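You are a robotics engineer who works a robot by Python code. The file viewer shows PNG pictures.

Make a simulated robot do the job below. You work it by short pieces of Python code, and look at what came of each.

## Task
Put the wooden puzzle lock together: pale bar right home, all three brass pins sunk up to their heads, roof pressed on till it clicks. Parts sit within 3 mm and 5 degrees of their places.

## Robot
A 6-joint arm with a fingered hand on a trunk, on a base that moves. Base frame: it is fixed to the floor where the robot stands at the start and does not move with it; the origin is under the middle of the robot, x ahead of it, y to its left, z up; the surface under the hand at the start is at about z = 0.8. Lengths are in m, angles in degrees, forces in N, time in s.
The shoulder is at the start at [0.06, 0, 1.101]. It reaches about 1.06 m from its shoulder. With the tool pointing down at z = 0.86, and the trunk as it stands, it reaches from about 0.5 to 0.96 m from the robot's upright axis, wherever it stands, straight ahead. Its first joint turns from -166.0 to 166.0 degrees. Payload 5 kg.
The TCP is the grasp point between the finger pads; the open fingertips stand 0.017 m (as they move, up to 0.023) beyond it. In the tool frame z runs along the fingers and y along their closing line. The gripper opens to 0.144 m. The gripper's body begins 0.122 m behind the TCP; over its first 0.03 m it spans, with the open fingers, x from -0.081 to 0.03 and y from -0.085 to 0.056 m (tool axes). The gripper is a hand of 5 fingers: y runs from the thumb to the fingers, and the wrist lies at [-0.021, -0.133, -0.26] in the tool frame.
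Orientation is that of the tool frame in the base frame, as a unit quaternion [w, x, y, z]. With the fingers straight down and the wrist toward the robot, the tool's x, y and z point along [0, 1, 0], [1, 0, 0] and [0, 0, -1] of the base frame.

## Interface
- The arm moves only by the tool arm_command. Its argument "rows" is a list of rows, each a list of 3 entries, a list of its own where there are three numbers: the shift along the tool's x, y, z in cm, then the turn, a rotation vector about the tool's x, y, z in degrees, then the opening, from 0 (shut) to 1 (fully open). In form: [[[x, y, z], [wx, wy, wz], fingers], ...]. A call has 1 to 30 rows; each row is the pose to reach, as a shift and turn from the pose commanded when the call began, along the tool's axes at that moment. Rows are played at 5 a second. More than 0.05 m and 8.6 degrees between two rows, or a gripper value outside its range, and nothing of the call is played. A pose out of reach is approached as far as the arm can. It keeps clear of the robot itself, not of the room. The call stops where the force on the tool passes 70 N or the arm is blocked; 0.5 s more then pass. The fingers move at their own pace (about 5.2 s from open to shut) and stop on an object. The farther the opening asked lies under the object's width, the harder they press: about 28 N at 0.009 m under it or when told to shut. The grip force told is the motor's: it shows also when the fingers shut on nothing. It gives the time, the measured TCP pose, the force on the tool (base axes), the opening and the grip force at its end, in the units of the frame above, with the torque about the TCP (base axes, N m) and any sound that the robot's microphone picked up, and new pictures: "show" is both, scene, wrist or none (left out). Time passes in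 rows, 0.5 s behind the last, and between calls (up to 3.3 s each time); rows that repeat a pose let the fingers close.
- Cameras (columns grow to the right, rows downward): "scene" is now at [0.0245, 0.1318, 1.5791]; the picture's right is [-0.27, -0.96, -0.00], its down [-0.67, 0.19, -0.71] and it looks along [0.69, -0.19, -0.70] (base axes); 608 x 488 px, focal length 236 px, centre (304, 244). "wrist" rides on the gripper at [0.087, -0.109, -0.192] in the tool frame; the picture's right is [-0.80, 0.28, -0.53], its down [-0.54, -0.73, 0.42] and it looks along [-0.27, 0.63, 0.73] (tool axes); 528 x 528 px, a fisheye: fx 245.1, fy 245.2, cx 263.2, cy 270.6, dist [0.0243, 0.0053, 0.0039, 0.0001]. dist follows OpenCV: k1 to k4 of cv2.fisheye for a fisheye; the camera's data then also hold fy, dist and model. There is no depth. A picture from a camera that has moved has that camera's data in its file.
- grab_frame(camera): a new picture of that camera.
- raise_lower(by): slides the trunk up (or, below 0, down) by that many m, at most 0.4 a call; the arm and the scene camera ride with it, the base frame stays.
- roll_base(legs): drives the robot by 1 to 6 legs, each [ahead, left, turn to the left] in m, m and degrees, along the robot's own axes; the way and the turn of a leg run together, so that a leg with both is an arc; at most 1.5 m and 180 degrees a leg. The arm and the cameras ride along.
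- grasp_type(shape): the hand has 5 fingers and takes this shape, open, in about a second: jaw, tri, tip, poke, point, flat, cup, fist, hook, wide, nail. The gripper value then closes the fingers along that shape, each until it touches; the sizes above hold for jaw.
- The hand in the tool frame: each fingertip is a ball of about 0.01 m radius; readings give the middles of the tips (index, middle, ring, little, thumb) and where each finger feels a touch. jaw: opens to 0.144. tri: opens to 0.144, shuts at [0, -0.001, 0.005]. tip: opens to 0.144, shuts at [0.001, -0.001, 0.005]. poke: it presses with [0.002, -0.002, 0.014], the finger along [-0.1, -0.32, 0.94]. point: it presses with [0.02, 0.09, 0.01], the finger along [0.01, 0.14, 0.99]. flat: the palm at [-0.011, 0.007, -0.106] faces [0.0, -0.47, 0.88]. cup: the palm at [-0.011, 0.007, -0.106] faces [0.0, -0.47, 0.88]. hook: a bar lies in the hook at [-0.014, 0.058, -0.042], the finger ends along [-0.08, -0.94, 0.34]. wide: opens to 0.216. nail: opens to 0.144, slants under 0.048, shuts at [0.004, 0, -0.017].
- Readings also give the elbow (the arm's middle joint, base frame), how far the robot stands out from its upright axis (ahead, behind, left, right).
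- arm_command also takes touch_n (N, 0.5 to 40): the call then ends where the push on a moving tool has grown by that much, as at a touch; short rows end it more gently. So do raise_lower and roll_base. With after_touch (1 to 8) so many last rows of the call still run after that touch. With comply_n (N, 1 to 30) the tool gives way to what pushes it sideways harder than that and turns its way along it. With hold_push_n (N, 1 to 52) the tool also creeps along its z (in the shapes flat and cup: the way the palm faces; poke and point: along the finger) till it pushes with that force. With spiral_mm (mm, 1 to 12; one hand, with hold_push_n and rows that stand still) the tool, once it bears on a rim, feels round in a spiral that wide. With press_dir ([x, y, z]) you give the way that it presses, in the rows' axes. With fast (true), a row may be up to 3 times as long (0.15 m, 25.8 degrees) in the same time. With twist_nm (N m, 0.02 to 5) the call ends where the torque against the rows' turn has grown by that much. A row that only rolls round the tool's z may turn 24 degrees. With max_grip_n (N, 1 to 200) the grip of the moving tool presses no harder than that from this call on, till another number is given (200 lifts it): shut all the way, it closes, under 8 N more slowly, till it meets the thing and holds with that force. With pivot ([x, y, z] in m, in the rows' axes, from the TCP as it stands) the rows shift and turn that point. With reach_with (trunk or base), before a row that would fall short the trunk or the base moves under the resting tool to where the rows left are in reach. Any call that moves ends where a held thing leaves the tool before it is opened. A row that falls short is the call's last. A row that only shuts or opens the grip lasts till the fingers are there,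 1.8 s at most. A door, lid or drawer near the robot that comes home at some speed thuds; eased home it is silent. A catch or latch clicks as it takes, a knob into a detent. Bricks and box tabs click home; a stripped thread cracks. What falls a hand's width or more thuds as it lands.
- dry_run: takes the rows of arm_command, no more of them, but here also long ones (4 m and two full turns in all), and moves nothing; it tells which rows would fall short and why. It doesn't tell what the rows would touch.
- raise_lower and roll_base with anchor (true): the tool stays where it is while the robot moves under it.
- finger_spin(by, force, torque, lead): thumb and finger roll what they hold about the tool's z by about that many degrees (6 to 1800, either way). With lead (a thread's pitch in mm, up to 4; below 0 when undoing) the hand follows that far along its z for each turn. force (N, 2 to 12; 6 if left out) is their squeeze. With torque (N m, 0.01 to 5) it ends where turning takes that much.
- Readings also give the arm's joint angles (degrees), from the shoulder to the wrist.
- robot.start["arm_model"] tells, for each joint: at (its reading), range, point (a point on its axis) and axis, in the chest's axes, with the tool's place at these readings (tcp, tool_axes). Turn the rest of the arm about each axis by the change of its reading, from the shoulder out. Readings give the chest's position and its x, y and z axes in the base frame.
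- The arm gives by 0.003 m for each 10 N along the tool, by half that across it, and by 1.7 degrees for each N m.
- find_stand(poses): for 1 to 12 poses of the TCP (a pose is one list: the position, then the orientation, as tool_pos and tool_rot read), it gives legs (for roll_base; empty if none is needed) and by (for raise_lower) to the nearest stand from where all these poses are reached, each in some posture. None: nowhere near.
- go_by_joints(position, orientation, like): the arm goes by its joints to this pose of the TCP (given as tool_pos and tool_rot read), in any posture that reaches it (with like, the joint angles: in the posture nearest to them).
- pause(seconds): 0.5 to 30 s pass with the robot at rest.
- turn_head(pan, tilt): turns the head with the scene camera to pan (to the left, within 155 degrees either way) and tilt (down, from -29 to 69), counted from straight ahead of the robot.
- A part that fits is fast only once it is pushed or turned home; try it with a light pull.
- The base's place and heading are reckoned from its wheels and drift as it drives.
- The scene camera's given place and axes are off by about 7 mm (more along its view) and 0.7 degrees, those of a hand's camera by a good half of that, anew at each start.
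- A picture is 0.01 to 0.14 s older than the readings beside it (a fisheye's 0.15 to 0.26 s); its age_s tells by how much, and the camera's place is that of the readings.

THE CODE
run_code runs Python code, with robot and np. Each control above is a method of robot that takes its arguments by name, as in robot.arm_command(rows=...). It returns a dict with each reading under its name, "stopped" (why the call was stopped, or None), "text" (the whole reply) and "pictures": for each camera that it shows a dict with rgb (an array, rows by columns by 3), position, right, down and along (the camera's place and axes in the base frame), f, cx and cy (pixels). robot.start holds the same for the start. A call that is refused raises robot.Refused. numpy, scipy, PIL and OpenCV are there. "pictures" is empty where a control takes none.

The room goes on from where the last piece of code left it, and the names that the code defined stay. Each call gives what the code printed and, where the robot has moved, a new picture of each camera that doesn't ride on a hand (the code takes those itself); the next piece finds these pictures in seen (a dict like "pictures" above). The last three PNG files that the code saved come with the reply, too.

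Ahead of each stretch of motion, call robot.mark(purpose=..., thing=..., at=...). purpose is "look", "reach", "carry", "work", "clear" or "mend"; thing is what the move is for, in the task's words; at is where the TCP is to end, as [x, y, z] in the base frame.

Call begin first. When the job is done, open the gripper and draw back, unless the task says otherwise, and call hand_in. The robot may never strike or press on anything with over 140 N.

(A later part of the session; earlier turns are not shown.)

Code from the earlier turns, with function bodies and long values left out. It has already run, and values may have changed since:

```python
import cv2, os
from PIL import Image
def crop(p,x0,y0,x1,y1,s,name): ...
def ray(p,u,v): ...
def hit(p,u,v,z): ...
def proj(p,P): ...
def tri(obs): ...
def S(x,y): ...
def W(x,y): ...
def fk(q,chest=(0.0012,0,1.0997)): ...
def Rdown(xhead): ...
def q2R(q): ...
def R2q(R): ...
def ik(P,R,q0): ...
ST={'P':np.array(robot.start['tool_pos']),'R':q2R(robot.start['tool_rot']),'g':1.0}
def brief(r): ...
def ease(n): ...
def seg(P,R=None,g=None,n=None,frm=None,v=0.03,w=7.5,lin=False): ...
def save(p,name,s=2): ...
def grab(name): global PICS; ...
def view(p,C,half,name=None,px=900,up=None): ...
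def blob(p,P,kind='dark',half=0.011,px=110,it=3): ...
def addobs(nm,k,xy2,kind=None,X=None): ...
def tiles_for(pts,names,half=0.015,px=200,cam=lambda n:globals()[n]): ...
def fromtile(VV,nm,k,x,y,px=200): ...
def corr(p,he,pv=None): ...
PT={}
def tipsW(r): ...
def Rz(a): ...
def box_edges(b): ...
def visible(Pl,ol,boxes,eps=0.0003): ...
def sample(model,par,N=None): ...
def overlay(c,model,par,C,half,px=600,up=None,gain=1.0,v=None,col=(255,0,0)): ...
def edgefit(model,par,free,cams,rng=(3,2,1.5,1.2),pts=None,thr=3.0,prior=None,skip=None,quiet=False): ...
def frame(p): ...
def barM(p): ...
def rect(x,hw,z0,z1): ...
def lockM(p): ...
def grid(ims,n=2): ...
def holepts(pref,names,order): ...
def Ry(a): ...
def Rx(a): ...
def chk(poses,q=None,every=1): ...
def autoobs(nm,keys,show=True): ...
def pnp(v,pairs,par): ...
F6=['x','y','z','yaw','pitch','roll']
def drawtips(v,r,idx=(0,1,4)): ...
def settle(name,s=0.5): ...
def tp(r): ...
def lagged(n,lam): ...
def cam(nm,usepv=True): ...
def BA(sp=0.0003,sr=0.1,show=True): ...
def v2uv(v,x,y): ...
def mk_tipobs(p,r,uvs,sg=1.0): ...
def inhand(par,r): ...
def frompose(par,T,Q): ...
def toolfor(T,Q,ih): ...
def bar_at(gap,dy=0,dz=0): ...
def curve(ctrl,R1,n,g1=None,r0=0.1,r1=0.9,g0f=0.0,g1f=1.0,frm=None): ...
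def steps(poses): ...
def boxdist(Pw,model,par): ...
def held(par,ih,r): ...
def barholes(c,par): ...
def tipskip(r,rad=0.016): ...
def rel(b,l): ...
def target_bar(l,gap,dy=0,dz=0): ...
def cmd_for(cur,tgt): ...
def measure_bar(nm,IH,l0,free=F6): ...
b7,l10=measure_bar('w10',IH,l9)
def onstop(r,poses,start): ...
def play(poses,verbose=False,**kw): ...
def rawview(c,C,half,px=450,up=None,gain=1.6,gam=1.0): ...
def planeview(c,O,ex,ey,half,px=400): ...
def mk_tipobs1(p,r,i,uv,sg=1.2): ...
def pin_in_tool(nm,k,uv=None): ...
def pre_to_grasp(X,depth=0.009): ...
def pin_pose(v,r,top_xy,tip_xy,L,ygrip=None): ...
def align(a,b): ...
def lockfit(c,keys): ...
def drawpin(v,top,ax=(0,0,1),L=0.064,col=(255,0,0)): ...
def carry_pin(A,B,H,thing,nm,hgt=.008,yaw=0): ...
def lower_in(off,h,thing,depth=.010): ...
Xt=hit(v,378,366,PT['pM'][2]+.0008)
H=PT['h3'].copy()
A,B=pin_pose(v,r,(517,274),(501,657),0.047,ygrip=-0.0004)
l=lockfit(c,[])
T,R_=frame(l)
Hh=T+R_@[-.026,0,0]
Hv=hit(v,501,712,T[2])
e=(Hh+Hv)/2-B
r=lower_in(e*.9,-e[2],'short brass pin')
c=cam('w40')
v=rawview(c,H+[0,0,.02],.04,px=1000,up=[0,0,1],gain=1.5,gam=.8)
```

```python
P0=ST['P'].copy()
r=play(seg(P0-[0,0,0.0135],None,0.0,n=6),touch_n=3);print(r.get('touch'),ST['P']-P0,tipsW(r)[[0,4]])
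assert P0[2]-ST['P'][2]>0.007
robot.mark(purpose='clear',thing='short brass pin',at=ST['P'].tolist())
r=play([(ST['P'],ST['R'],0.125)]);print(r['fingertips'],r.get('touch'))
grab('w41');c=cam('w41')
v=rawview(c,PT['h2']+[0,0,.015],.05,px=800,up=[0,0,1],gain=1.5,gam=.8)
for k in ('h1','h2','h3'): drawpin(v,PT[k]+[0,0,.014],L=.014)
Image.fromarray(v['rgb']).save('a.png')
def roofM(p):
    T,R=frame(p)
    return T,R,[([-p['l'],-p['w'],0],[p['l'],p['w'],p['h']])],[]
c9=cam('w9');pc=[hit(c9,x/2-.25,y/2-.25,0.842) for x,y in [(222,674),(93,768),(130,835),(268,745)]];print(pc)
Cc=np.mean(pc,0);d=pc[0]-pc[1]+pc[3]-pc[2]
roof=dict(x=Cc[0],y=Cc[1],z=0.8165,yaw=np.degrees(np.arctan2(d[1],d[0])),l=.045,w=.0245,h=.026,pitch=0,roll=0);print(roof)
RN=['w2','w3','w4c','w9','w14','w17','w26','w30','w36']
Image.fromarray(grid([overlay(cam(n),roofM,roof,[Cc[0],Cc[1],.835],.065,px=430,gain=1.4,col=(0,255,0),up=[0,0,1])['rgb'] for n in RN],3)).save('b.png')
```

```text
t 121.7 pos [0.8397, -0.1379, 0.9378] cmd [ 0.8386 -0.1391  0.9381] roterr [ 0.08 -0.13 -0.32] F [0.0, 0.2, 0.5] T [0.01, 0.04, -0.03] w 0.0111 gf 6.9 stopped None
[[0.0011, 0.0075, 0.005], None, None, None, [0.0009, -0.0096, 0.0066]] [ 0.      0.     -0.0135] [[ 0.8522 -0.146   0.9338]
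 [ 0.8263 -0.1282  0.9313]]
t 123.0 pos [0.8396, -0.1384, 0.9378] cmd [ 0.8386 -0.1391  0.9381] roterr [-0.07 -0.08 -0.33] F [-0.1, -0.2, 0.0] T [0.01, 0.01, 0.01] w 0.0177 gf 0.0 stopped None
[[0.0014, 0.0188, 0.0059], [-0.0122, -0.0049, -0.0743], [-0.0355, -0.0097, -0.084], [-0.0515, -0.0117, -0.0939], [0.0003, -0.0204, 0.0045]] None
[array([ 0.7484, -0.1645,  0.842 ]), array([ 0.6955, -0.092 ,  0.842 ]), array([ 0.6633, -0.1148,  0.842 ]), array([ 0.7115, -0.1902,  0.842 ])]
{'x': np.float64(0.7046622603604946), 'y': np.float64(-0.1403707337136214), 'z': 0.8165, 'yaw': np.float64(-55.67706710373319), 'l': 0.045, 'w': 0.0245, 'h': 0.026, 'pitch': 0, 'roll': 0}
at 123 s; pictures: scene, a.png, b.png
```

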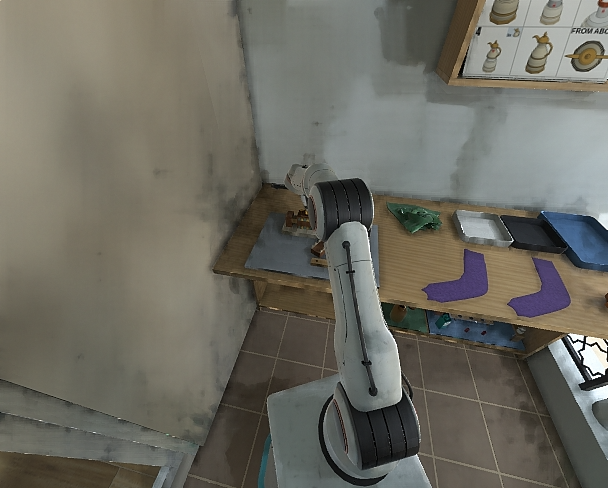

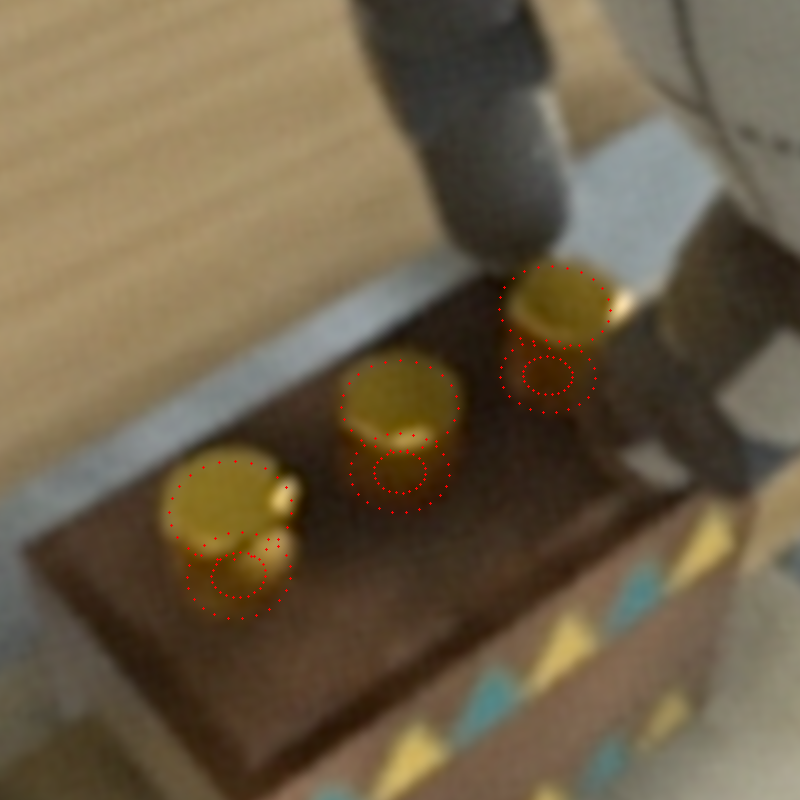

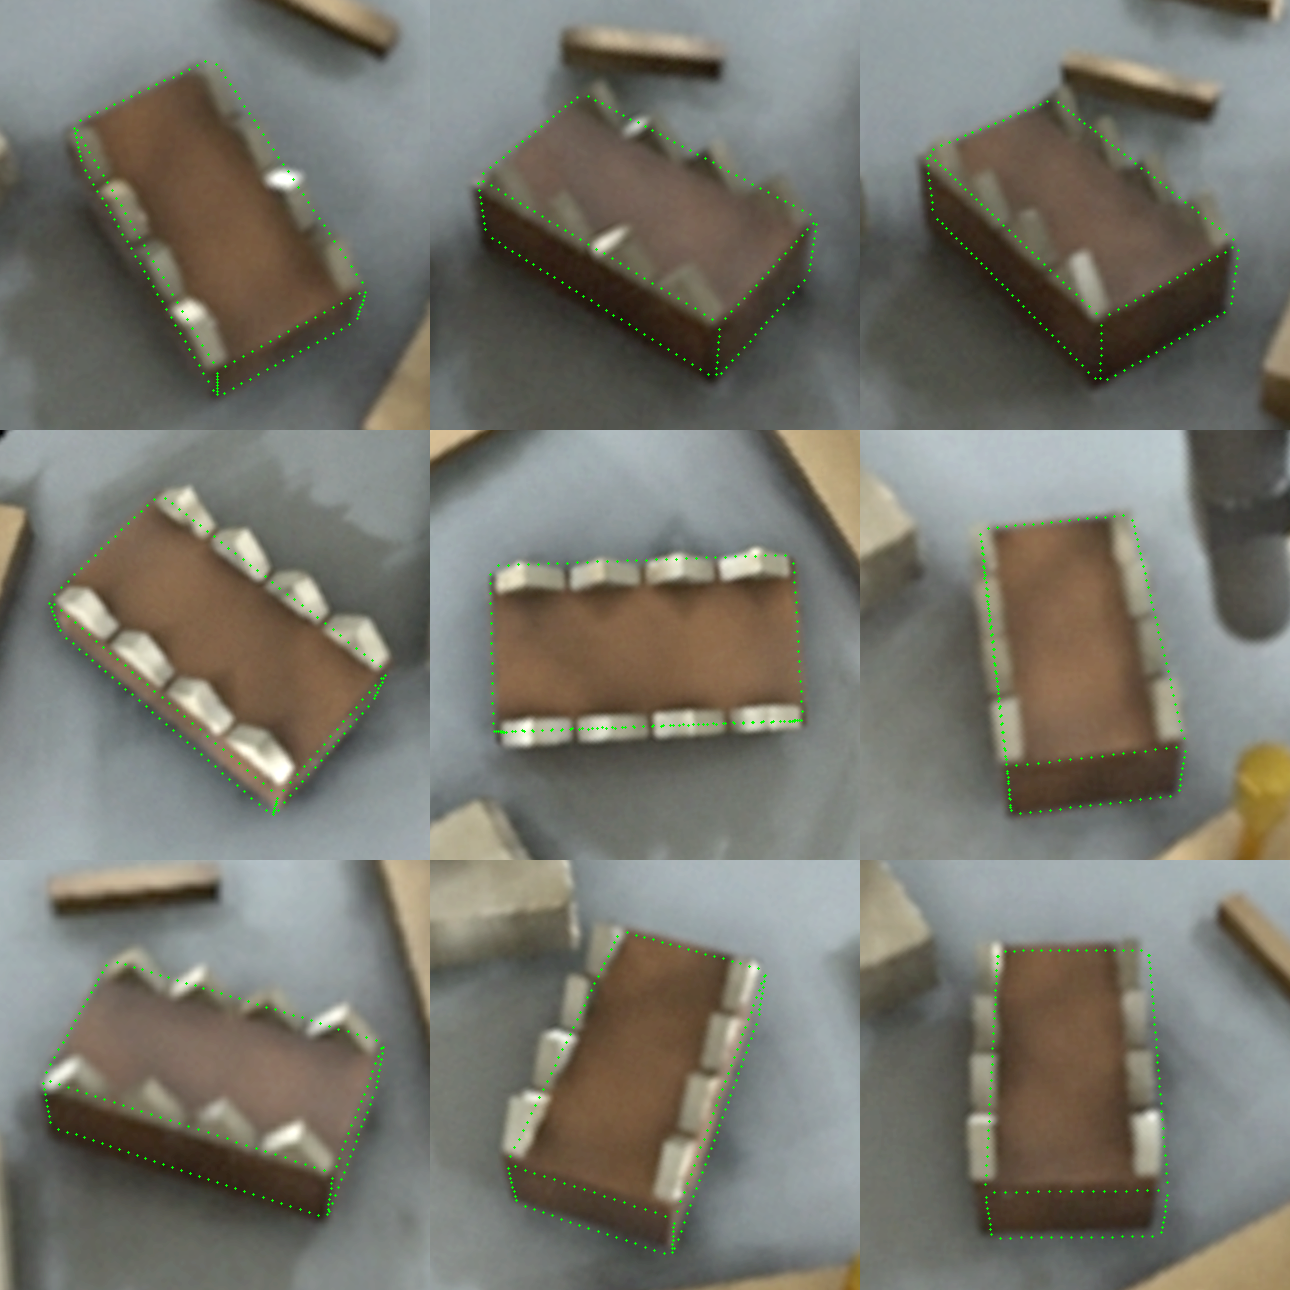

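```python
_sample=sample
def sample(model,par,N=None):
    out=list(_sample(model,par,N))
    if hasattr(model,'occ'): out[6]=out[6]+model.occ(par)
    return tuple(out)
def roofM(p):
    T,R=frame(p);E=[]
    for s in (-1,1):
        for i in range(4):
            xc=(i-1.5)*p['tp'];a=p['tb'];h=p['h']
            for y in (s*p['to'],s*p['ti']):
                E+=[([xc-a,y,h],[xc,y,h+p['th']]),([xc+a,y,h],[xc,y,h+p['th']])]
            E.append(([xc-a,s*p['ti'],h],[xc+a,s*p['ti'],h]))
    return T,R,[([-p['l'],-p['w'],0],[p['l'],p['w'],p['h']])],E
def _occ(p):
    O=[]
    for s in (-1,1):
        ys=sorted([s*p['to'],s*p['ti']])
        for i in range(4):
            xc=(i-1.5)*p['tp']
            for f in (.15,.3,.45,.6,.75,.88): O.append(([xc-p['tb']*(1-f),ys[0],p['h']-.001],[xc+p['tb']*(1-f),ys[1],p['h']+p['th']*f]))
    return O
roofM.occ=_occ
roof.update(tp=.0222,tb=.0105,th=.012,to=.0243,ti=.0172)
RN=['w1','w2','w3','w4c','w5','w6b','w9','w14','w17']
roof=edgefit(roofM,roof,['x','y','z','yaw','l','w','h','tp','tb','th','to','ti'],[cam(n) for n in RN],rng=(2,1.5,1.2,1.2))
Tr,Rr=frame(roof)
Image.fromarray(grid([overlay(cam(n),roofM,roof,Tr+[0,0,.018],.06,px=430,gain=1.4,col=(0,255,0),up=[0,0,1])['rgb'] for n in RN],3)).save('b.png')
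roof['yaw']+=180;Tr,Rr=frame(roof)
Rg=Rdown(roof['yaw'])@Rx(-1.5)
Pg=Tr+[0,0,.0165]-Rg@np.array([0,-0.0005,0.005]);print(Pg)
P1=ST['P']+[-.01,0,.045]
q=chk(curve([Pg+[0,0,.14],Pg+[0,0,.05]],Rg,20,r0=0,r1=.9,frm=(P1,ST['R'],1)),every=2)
q=chk([(Pg,Rg,0)],q)
Pe=PT['h2']+[0,0,.045]
q=chk(curve([Pg+[0,0,.14],Pe+[0,0,.02],Pe],Rdown(63.3)@Rx(-1.5),22,r0=.1,r1=.9,frm=(Pg,Rg,1)),q,every=2)
```

```text
n 2259 med 0.2 {'x': (0.7066, 0.0), 'y': (-0.139, 0.0), 'z': (0.8155, 0.0001), 'yaw': (-54.3663, 0.042), 'l': (0.0448, 0.0), 'w': (0.025, 0.0), 'h': (0.0275, 0.0002), 'tp': (0.022, 0.0), 'tb': (0.0097, 0.0001), 'th': (0.0131, 0.0002), 'to': (0.0255, 0.0), 'ti': (0.0188, 0.0)}
[ 0.7069 -0.1388  0.837 ]
[ 0.828 -0.139  0.983] [  4.  37.   0.  76. -55.  44.  48.] 0.0 [[0.31, -0.02, 1.36], [0.7, -0.04, 1.23], [0.73, -0.08, 1.18]]
[ 0.819 -0.139  0.983] [  5.  36.   0.  79. -53.  40.  46.] 0.0 [[0.3, -0.02, 1.37], [0.69, -0.05, 1.23], [0.72, -0.08, 1.18]]
[ 0.803 -0.139  0.981] [  6.  32.   0.  85. -47.  33.  39.] 0.0 [[0.28, -0.02, 1.38], [0.66, -0.07, 1.23], [0.7, -0.09, 1.18]]
[ 0.781 -0.139  0.976] [ 10.  29.   0.  91. -29.  25.  18.] 0.0 [[0.26, -0.03, 1.39], [0.63, -0.1, 1.23], [0.68, -0.11, 1.17]]
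[ 0.757 -0.139  0.968] [ 14.  26.   0.  95.   8.  22. -29.] 0.0 [[0.25, -0.05, 1.4], [0.61, -0.14, 1.22], [0.65, -0.14, 1.17]]
[ 0.734 -0.139  0.953] [ 19.  27.   0.  95.  32.  31. -71.] 0.0 [[0.25, -0.06, 1.4], [0.6, -0.18, 1.21], [0.64, -0.17, 1.15]]
[ 0.718 -0.139  0.933] [ 22.  30.   0.  93.  37.  43. -92.] 0.0 [[0.26, -0.08, 1.39], [0.6, -0.21, 1.19], [0.64, -0.2, 1.13]]
[ 0.71  -0.139  0.912] [  23.   34.    0.   91.   36.   50. -103.] 0.0 [[0.27, -0.09, 1.37], [0.6, -0.23, 1.17], [0.64, -0.21, 1.11]]
[ 0.707 -0.139  0.897] [  24.   36.    0.   90.   37.   51. -107.] 0.0 [[0.28, -0.1, 1.36], [0.61, -0.24, 1.15], [0.64, -0.21, 1.1]]
[ 0.707 -0.139  0.888] [  24.   37.    0.   90.   38.   51. -108.] 0.0 [[0.28, -0.1, 1.36], [0.61, -0.24, 1.14], [0.64, -0.21, 1.09]]
[ 0.707 -0.139  0.887] [  24.   37.    0.   90.   38.   51. -108.] 0.0 [[0.28, -0.1, 1.36], [0.61, -0.24, 1.14], [0.64, -0.21, 1.09]]
[ 0.707 -0.139  0.837] [  24.   41.    0.   91.   43.   47. -113.] 0.0 [[0.3, -0.11, 1.34], [0.61, -0.24, 1.09], [0.64, -0.21, 1.04]]
[ 0.707 -0.139  0.838] [  24.   41.    0.   91.   43.   47. -113.] 0.0 [[0.3, -0.1, 1.34], [0.61, -0.24, 1.09], [0.64, -0.21, 1.04]]
[ 0.707 -0.139  0.849] [  24.   40.    0.   91.   42.   48. -112.] 0.0 [[0.3, -0.1, 1.34], [0.61, -0.24, 1.11], [0.64, -0.21, 1.05]]
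[ 0.708 -0.139  0.869] [  23.   38.    0.   91.   40.   48. -109.] 0.0 [[0.29, -0.1, 1.35], [0.6, -0.24, 1.13], [0.64, -0.21, 1.07]]
[ 0.711 -0.138  0.896] [  23.   34.    0.   93.   40.   44. -100.] 0.0 [[0.27, -0.09, 1.37], [0.6, -0.22, 1.15], [0.64, -0.2, 1.1]]
[ 0.719 -0.137  0.929] [ 21.  30.   0.  95.  37.  37. -83.] 0.0 [[0.26, -0.07, 1.39], [0.59, -0.2, 1.19], [0.63, -0.19, 1.13]]
[ 0.737 -0.134  0.96 ] [ 17.  27.   0.  95.  25.  29. -55.] 0.0 [[0.25, -0.06, 1.4], [0.6, -0.17, 1.22], [0.64, -0.16, 1.16]]
[ 0.767 -0.129  0.978] [ 13.  28.   0.  90.   0.  27. -17.] 0.0 [[0.26, -0.04, 1.39], [0.63, -0.13, 1.23], [0.67, -0.14, 1.18]]
[ 0.8   -0.124  0.98 ] [  9.  32.   0.  84. -21.  31.  11.] 0.0 [[0.28, -0.04, 1.38], [0.66, -0.1, 1.24], [0.7, -0.11, 1.18]]
[ 0.828 -0.119  0.978] [  7.  37.   0.  76. -32.  37.  24.] 0.0 [[0.3, -0.03, 1.36], [0.69, -0.08, 1.23], [0.73, -0.1, 1.18]]
[ 0.846 -0.116  0.972] [  6.  40.   0.  71. -33.  39.  25.] 0.0 [[0.32, -0.03, 1.34], [0.71, -0.07, 1.23], [0.75, -0.09, 1.17]]
[ 0.852 -0.115  0.964] [  6.  42.   0.  70. -33.  39.  26.] 0.0 [[0.32, -0.03, 1.34], [0.72, -0.07, 1.22], [0.76, -0.09, 1.17]]
[ 0.852 -0.115  0.963] [  6.  42.   0.  70. -33.  39.  26.] 0.0 [[0.32, -0.03, 1.34], [0.72, -0.07, 1.22], [0.76, -0.09, 1.16]]
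at 123 s; pictures: b.png
```

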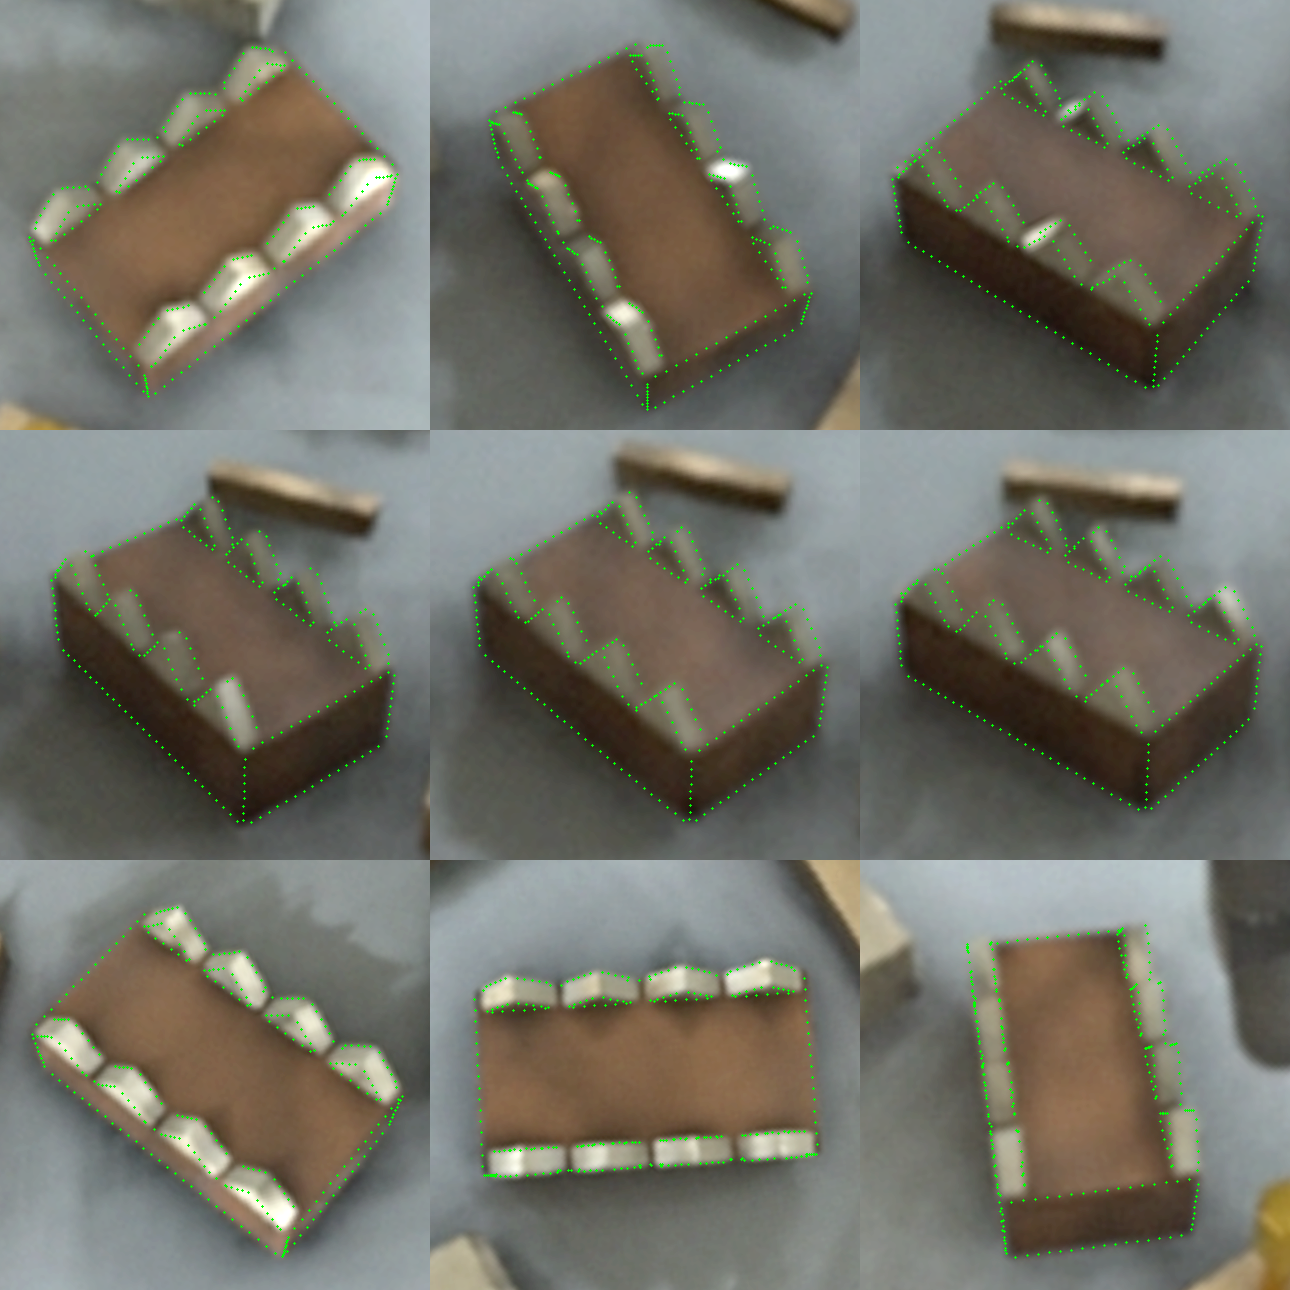

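```python
robot.mark(purpose='clear',thing='short brass pin',at=P1.tolist())
r=play(curve([ST['P']+[0,0,.03],P1],ST['R'],6))
robot.mark(purpose='reach',thing='roof',at=Pg.tolist())
r=robot.grasp_type(shape='tri');ST['r']=r;print(r['grip_width'],r['fingertips']);ST['g']=0.52
poses=curve([Pg+[0,0,.14],Pg+[0,0,.05]],Rg,20,g1=0.52,r0=0,r1=.92);print(steps(poses))
r=play(poses)
settle('w42');r=ST['r'];print(r['fingertips'],r.get('touch'));c=cam('w42');save(w42,'w.png')
v=overlay(c,roofM,roof,Tr+[0,0,.03],.08,px=900,gain=1.4,col=(255,0,0),up=[0,0,1]);drawtips(v,r);Image.fromarray(v['rgb']).save('a.png')
v2=overlay(c,lockM,l10,PT['h2']-[0,0,.02],.1,px=900,up=[0,0,1],gain=1.3,col=(0,255,0))
for k in ('h1','h2','h3'): drawpin(v2,PT[k]+[0,0,.015],L=.014)
Image.fromarray(v2['rgb']).save('b.png')
```

```text
t 124.6 pos [0.8298, -0.1393, 0.9821] cmd [ 0.8286 -0.1391  0.9831] roterr [ 0.08 -0.13 -0.32] F [-0.5, 0.5, -0.3] T [0.02, -0.04, -0.04] w 0.018 gf 0.1 stopped None
0.1361 [[0.0112, 0.0811, 0.0054], [-0.0132, 0.0757, 0.0059], [-0.0346, -0.0106, -0.0786], [-0.0518, -0.0117, -0.0874], [0.0002, -0.0812, 0.0033]]
(np.float64(0.01367621497869595), np.float64(7.365425568372672))
t 130.0 pos [0.7072, -0.138, 0.8858] cmd [ 0.7069 -0.1388  0.887 ] roterr [ 0.08 -0.18  0.11] F [0.2, -0.3, 0.6] T [0.0, 0.0, 0.0] w 0.0746 gf 0.1 stopped None
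t 130.6 pos [0.7071, -0.138, 0.8859] cmd [ 0.7069 -0.1388  0.887 ] roterr [ 0.08 -0.18  0.11] F [0.9, -0.2, -0.3] T [0.02, 0.0, 0.02] w 0.0746 gf 0.0 stopped None
[[0.012, 0.0472, 0.0045], [-0.0134, 0.0473, 0.0062], [-0.0351, -0.0095, -0.078], [-0.0508, -0.0125, -0.0868], [0.0005, -0.0489, 0.0041]] None
at 131 s; pictures: scene, w.png, a.png, b.png
```

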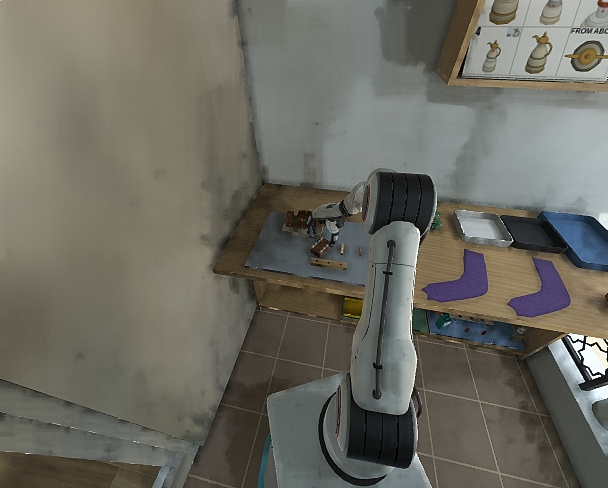

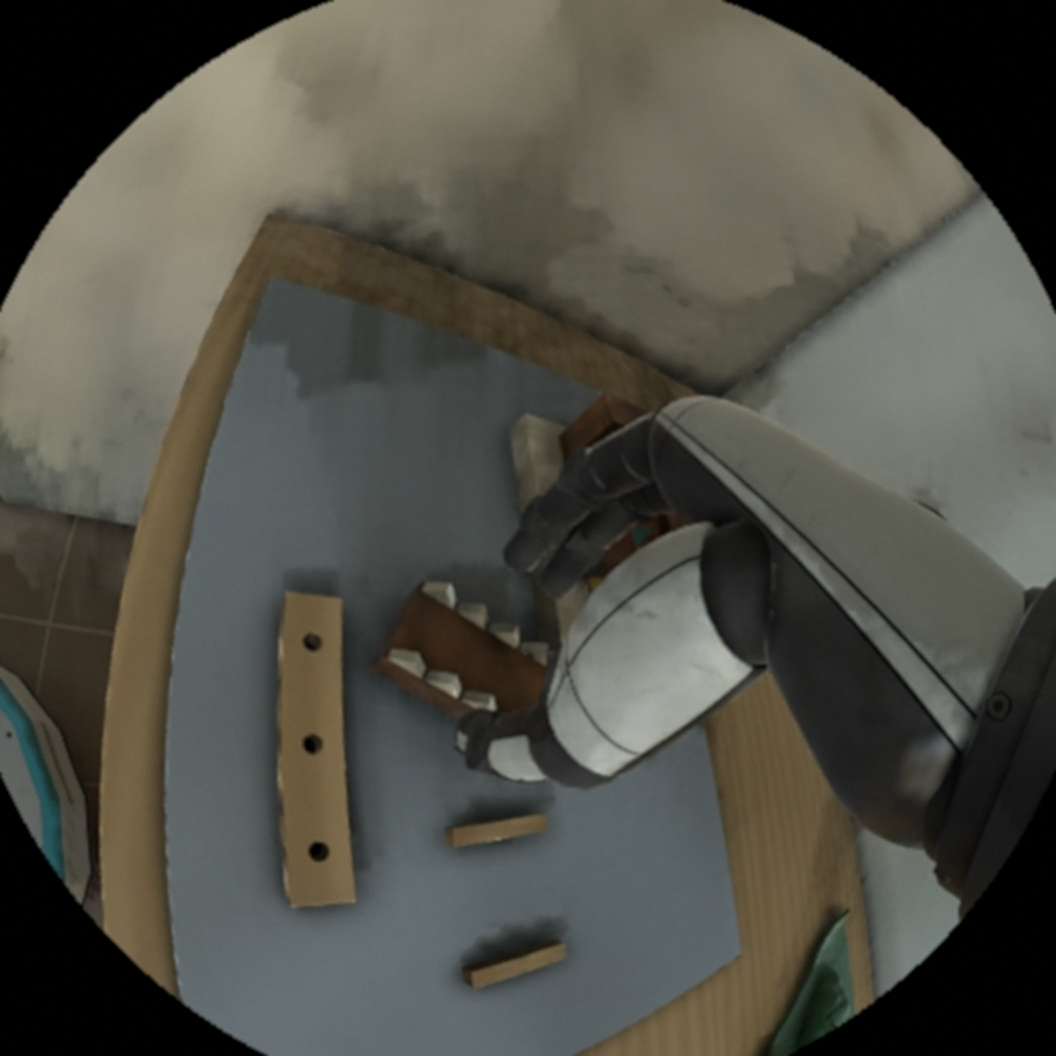

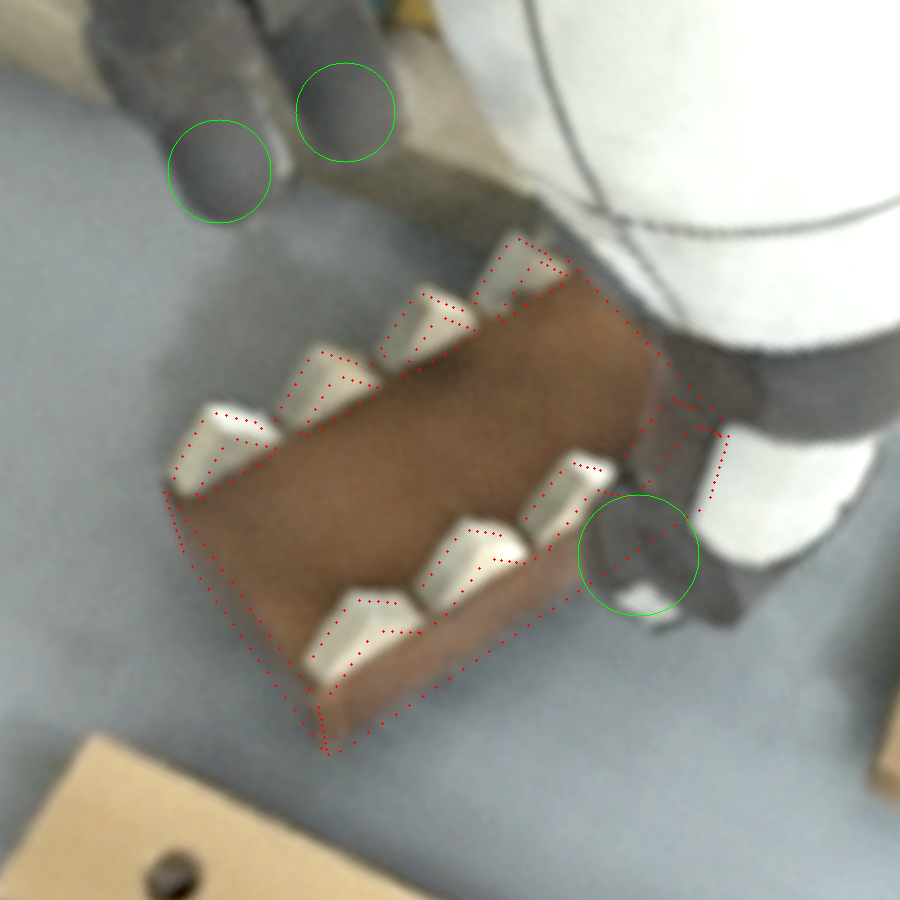

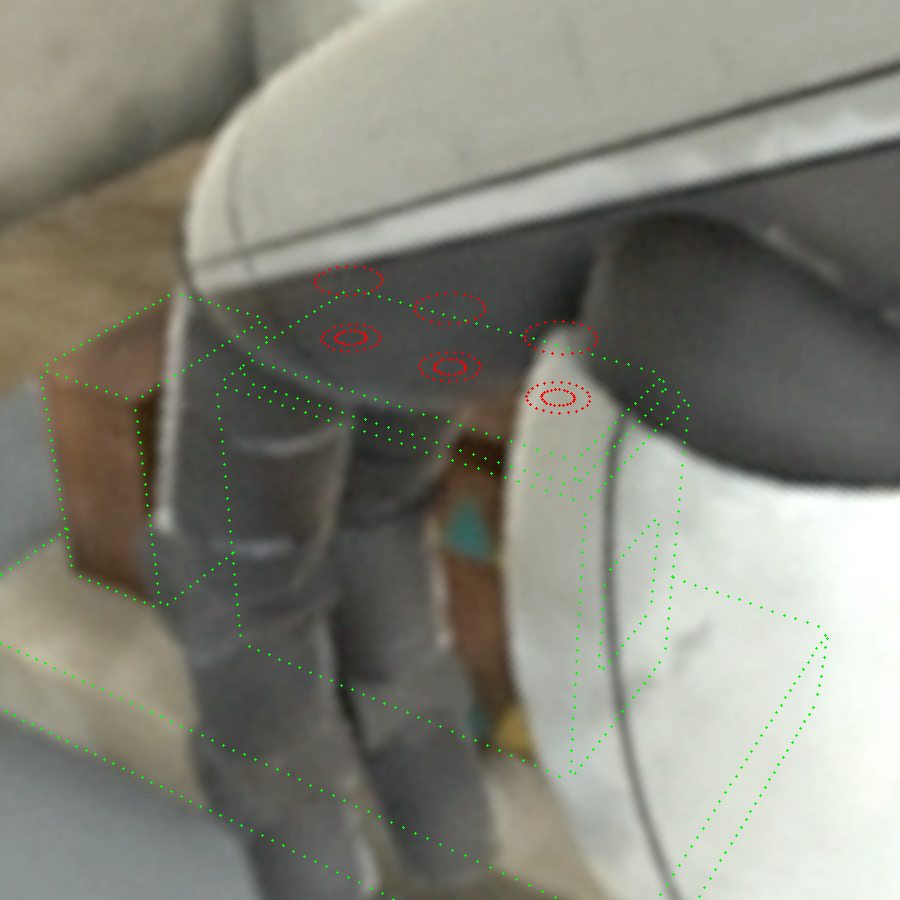

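```python
Pg2=Pg+[0,-0.0004,0.001]
r=play(seg(Pg2,Rg,0.45,n=10),touch_n=4);print(r['fingertips'],r.get('touch'),(tipsW(r)[[0,1,4]]-Tr)@Rr)
grab('w43');c=cam('w43')
v=overlay(c,roofM,roof,Tr+[0,0,.02],.07,px=900,gain=1.4,col=(255,0,0),up=[0,0,1]);drawtips(v,r);Image.fromarray(v['rgb']).save('a.png')
```

```text
t 133.4 pos [0.7088, -0.1406, 0.8373] cmd [ 0.7069 -0.1392  0.838 ] roterr [ 0.03 -0.02  0.01] F [-0.6, 0.3, -0.3] T [0.01, 0.0, 0.0] w 0.0653 gf 0.1 stopped None
[[0.0122, 0.0427, 0.0055], [-0.0128, 0.0427, 0.0056], [-0.0349, -0.0103, -0.0783], [-0.0512, -0.0126, -0.0882], [0.0, -0.0429, 0.0037]] None [[ 0.0096 -0.0437  0.0175]
 [-0.0154 -0.0437  0.0174]
 [-0.0026  0.0419  0.017 ]]
at 133 s; pictures: scene, a.png
```

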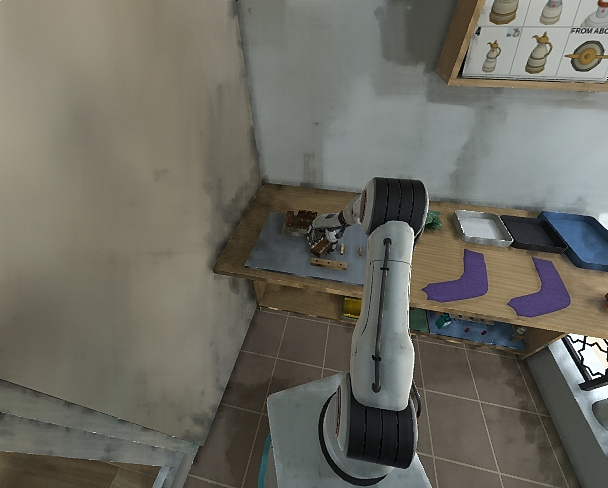

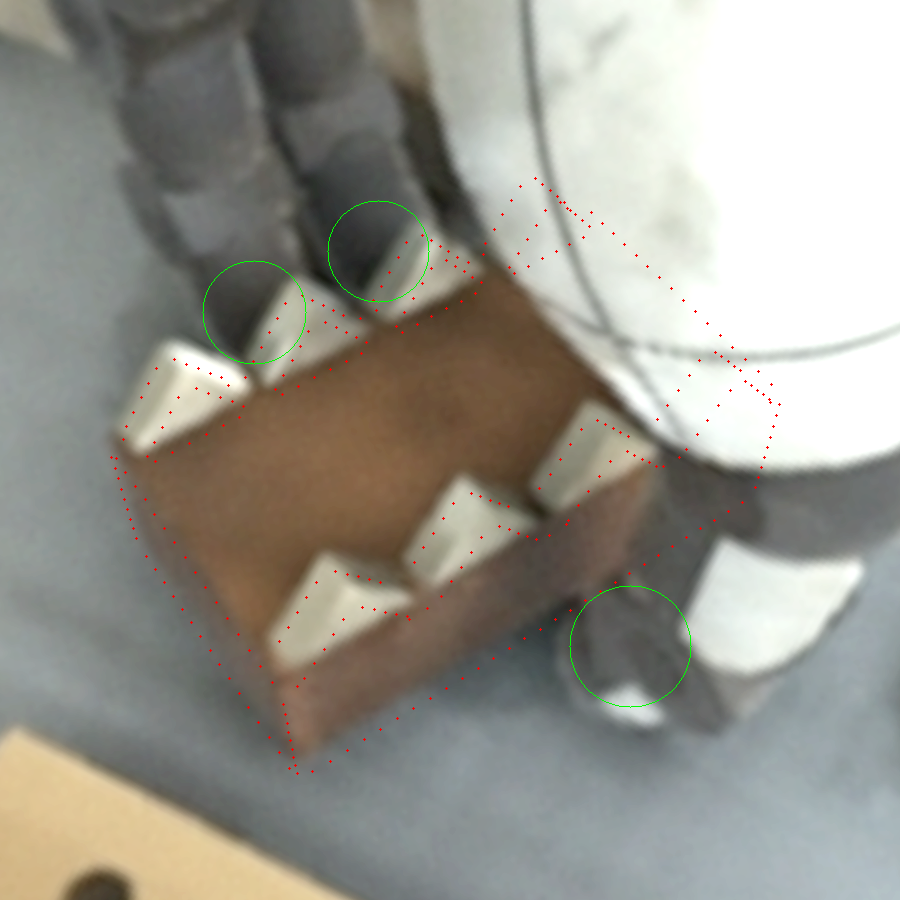

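```python
r=play([(ST['P'],ST['R'],0.22)],max_grip_n=22);print(r['fingertips'],r.get('touch'))
grab('w44');c=cam('w44')
from matplotlib.path import Path as _P
```

```text
t 134.7 pos [0.7088, -0.1406, 0.8374] cmd [ 0.7069 -0.1392  0.838 ] roterr [ 0.03 -0.02  0.01] F [-0.2, 0.2, -0.2] T [0.0, 0.03, 0.01] w 0.0458 gf 22.6 stopped None
[[0.0115, 0.0315, 0.0054], [-0.0125, 0.0328, 0.005], [-0.0348, -0.0103, -0.0872], [-0.0502, -0.01, -0.0945], [0.0011, -0.0335, 0.0045]] [[0.012, 0.0251, 0.0051], [-0.0126, 0.0251, 0.0046], None, None, [0.001, -0.0254, 0.0044]]
Traceback (most recent call last):
  File "code71", line 4, in <module>
    from matplotlib.path import Path as _P
ModuleNotFoundError: No module named 'matplotlib'
at 135 s; pictures: scene
```

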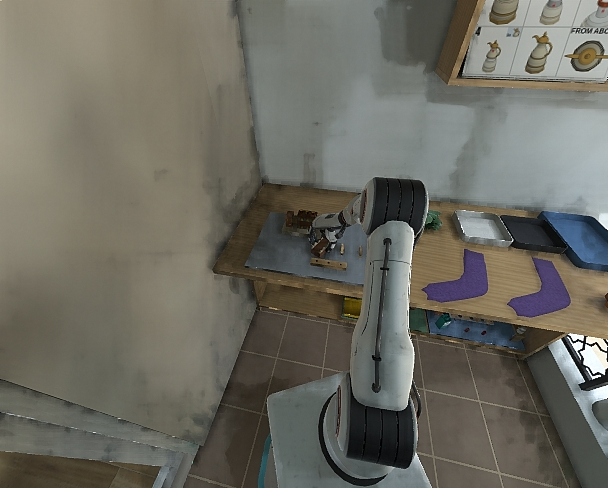

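```python
HM=np.zeros((528,528),np.uint8)
cv2.fillPoly(HM,[(np.array([(655,400),(720,390),(1056,560),(1056,900),(760,700),(600,790),(470,760),(458,690),(490,672),(540,672),(556,620),(590,570),(660,520)])/2).astype(np.int32)],1)
def handskip(c,uv,Pl,I):
    u=np.clip(uv.round().astype(int),0,527);return HM[u[:,1],u[:,0]]>0
def touch_prior(par,r):
    P,R=tp(r);T,Q=frame(par);return np.array([(P+R@np.array(t)-T)@Q for t in r['touch'] if t is not None])
rf=edgefit(roofM,dict(roof,x=roof['x']+.002,z=.816),['x','y'],[c],rng=(3,2.5,2),skip=handskip)
rf=edgefit(roofM,rf,['x','y','yaw'],[c],rng=(2,1.5,1.2),skip=handskip)
rf6=edgefit(roofM,rf,F6,[c],rng=(1.5,1.2,1.2),skip=handskip)
print(touch_prior(rf,r),touch_prior(rf6,r))
v=overlay(c,roofM,rf,Tr+[0,0,.02],.07,px=900,gain=1.4,col=(255,0,0),up=[0,0,1]);drawtips(v,r);Image.fromarray(v['rgb']).save('a.png')
im=w44['rgb'].copy();im[HM>0,2]=150;save(dict(rgb=im),'w.png')
```

```text
n 164 med 0.26 {'x': (0.71, 0.0001), 'y': (-0.1381, 0.0001)}
n 166 med 0.19 {'x': (0.71, 0.0001), 'y': (-0.1379, 0.0001), 'yaw': (126.146, 0.1225)}
n 167 med 0.16 {'x': (0.7084, 0.0004), 'y': (-0.1386, 0.0002), 'z': (0.8183, 0.0005), 'yaw': (125.9316, 0.163), 'pitch': (0.4419, 0.3185), 'roll': (0.2814, 0.2751)}
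[[ 0.0103 -0.0228  0.017 ]
 [-0.0143 -0.0226  0.0175]
 [-0.0002  0.0278  0.0163]] [[ 0.0099 -0.0243  0.0149]
 [-0.0147 -0.0242  0.0152]
 [-0.0008  0.0262  0.0139]]
at 135 s; pictures: a.png, w.png
```

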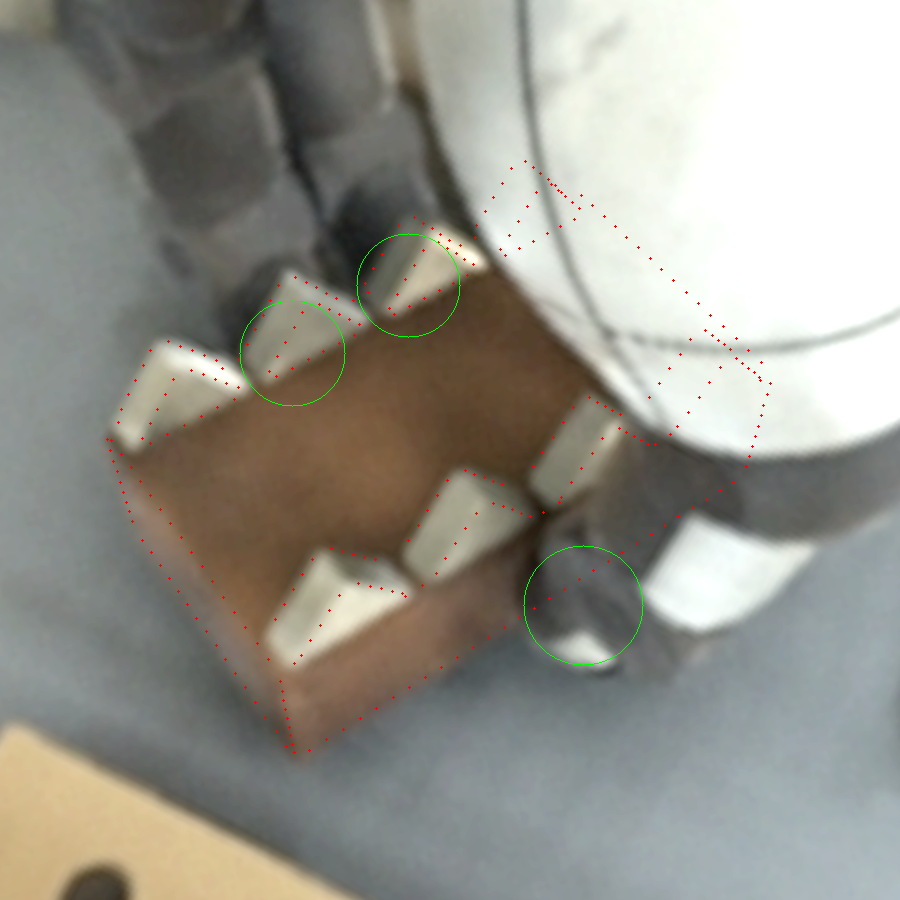

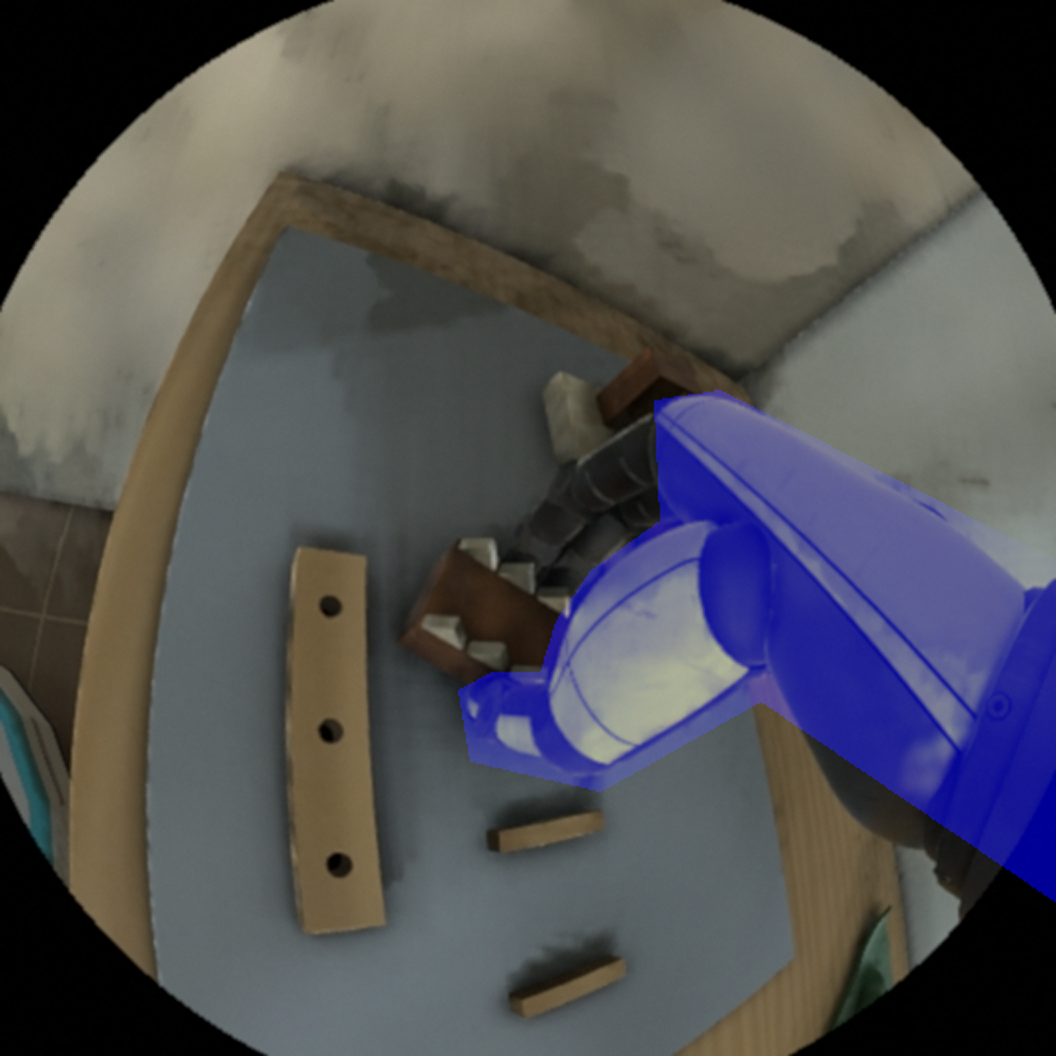

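```python
rfu=dict(rf6,pitch=0.2,roll=0.1)
IH=inhand(rfu,r)
Tl=PT['h2']+[0,0,.001];Rl=Rz(63.25)
Pe,Re=toolfor(Tl+[0,0,.0045],Rl,IH);Pe=Pe-[.001,.0005,0]
P0=ST['P']
poses=curve([P0+[0,0,.15],Pe+[0,0,.05],Pe+[0,0,.02],Pe],Re,28,r0=.1,r1=.8);print(steps(poses),Pe)
Pl=sample(roofM,rfu)[0]
for P,R,g in poses[8:]:
    Pw=(Pl@IH[1].T+IH[0])@R.T+P
    print(((P+R@IH[0]-Tl)@Rl*1000).round(),round(boxdist(Pw,lockM,l10),3),end=' | ')
robot.mark(purpose='carry',thing='roof',at=Pe.tolist())
for P,R,g in poses:
    o=(P+R@IH[0]-Tl)@Rl
    assert o[2]>0.024 or np.hypot(o[0],o[1])<0.002 or o[1]>0.075
r=play(poses)
settle('w45');r=ST['r'];print(r['fingertips'],r.get('touch'),r['mean force']);c=cam('w45');save(w45,'w.png')
rh=held(rfu,IH,r)
v=overlay(c,roofM,rh,Tl+Rl[:,0]*.02,.085,px=1100,gain=1.4,col=(255,0,0),up=[0,0,1]);overlay(c,lockM,l10,None,None,v=v,col=(0,255,0));Image.fromarray(v['rgb']).save('a.png')
```

```text
(np.float64(0.01662432307579993), np.float64(5.996577275834048)) [ 0.8496 -0.117   0.9422]
[-82. 116. -30.] 0.05 | [-80. 113. -16.] 0.059 | [-78. 110.  -1.] 0.059 | [-74. 105.  14.] 0.059 | [-69.  98.  28.] 0.059 | [-63.  88.  40.] 0.06 | [-54.  76.  48.] 0.058 | [-45.  63.  52.] 0.054 | [-36.  50.  53.] 0.052 | [-27.  37.  53.] 0.052 | [-18.  25.  52.] 0.051 | [-11.  14.  50.] 0.049 | [-4.  5. 46.] 0.046 | [-1.  1. 37.] 0.037 | [-1.  1. 27.] 0.027 | [-1.  1. 19.] 0.019 | [-1.  1. 13.] 0.013 | [-1.  1.  8.] 0.009 | [-1.  1.  5.] 0.006 | [-1.  1.  4.] 0.006 | t 140.8 pos [0.8499, -0.1182, 0.9423] cmd [ 0.8496 -0.117   0.9422] roterr [-0.24 -0.   -0.03] F [0.8, 0.1, 0.3] T [-0.01, 0.02, 0.0] w 0.045 gf 22.3 stopped None
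t 141.3 pos [0.85, -0.118, 0.9421] cmd [ 0.8496 -0.117   0.9422] roterr [-0.24 -0.   -0.03] F [-0.1, -0.5, -0.8] T [0.01, -0.01, 0.0] w 0.045 gf 21.8 stopped None
[[0.0115, 0.0315, 0.0054], [-0.0135, 0.0323, 0.0045], [-0.0351, -0.0066, -0.0927], [-0.0532, -0.0068, -0.1], [0.0011, -0.0335, 0.0045]] [[0.0115, 0.0251, 0.0053], [-0.013, 0.0253, 0.0048], None, None, [0.0012, -0.0254, 0.0042]] [-0.12, -0.41, -0.47]
at 141 s; pictures: scene, w.png, a.png
```

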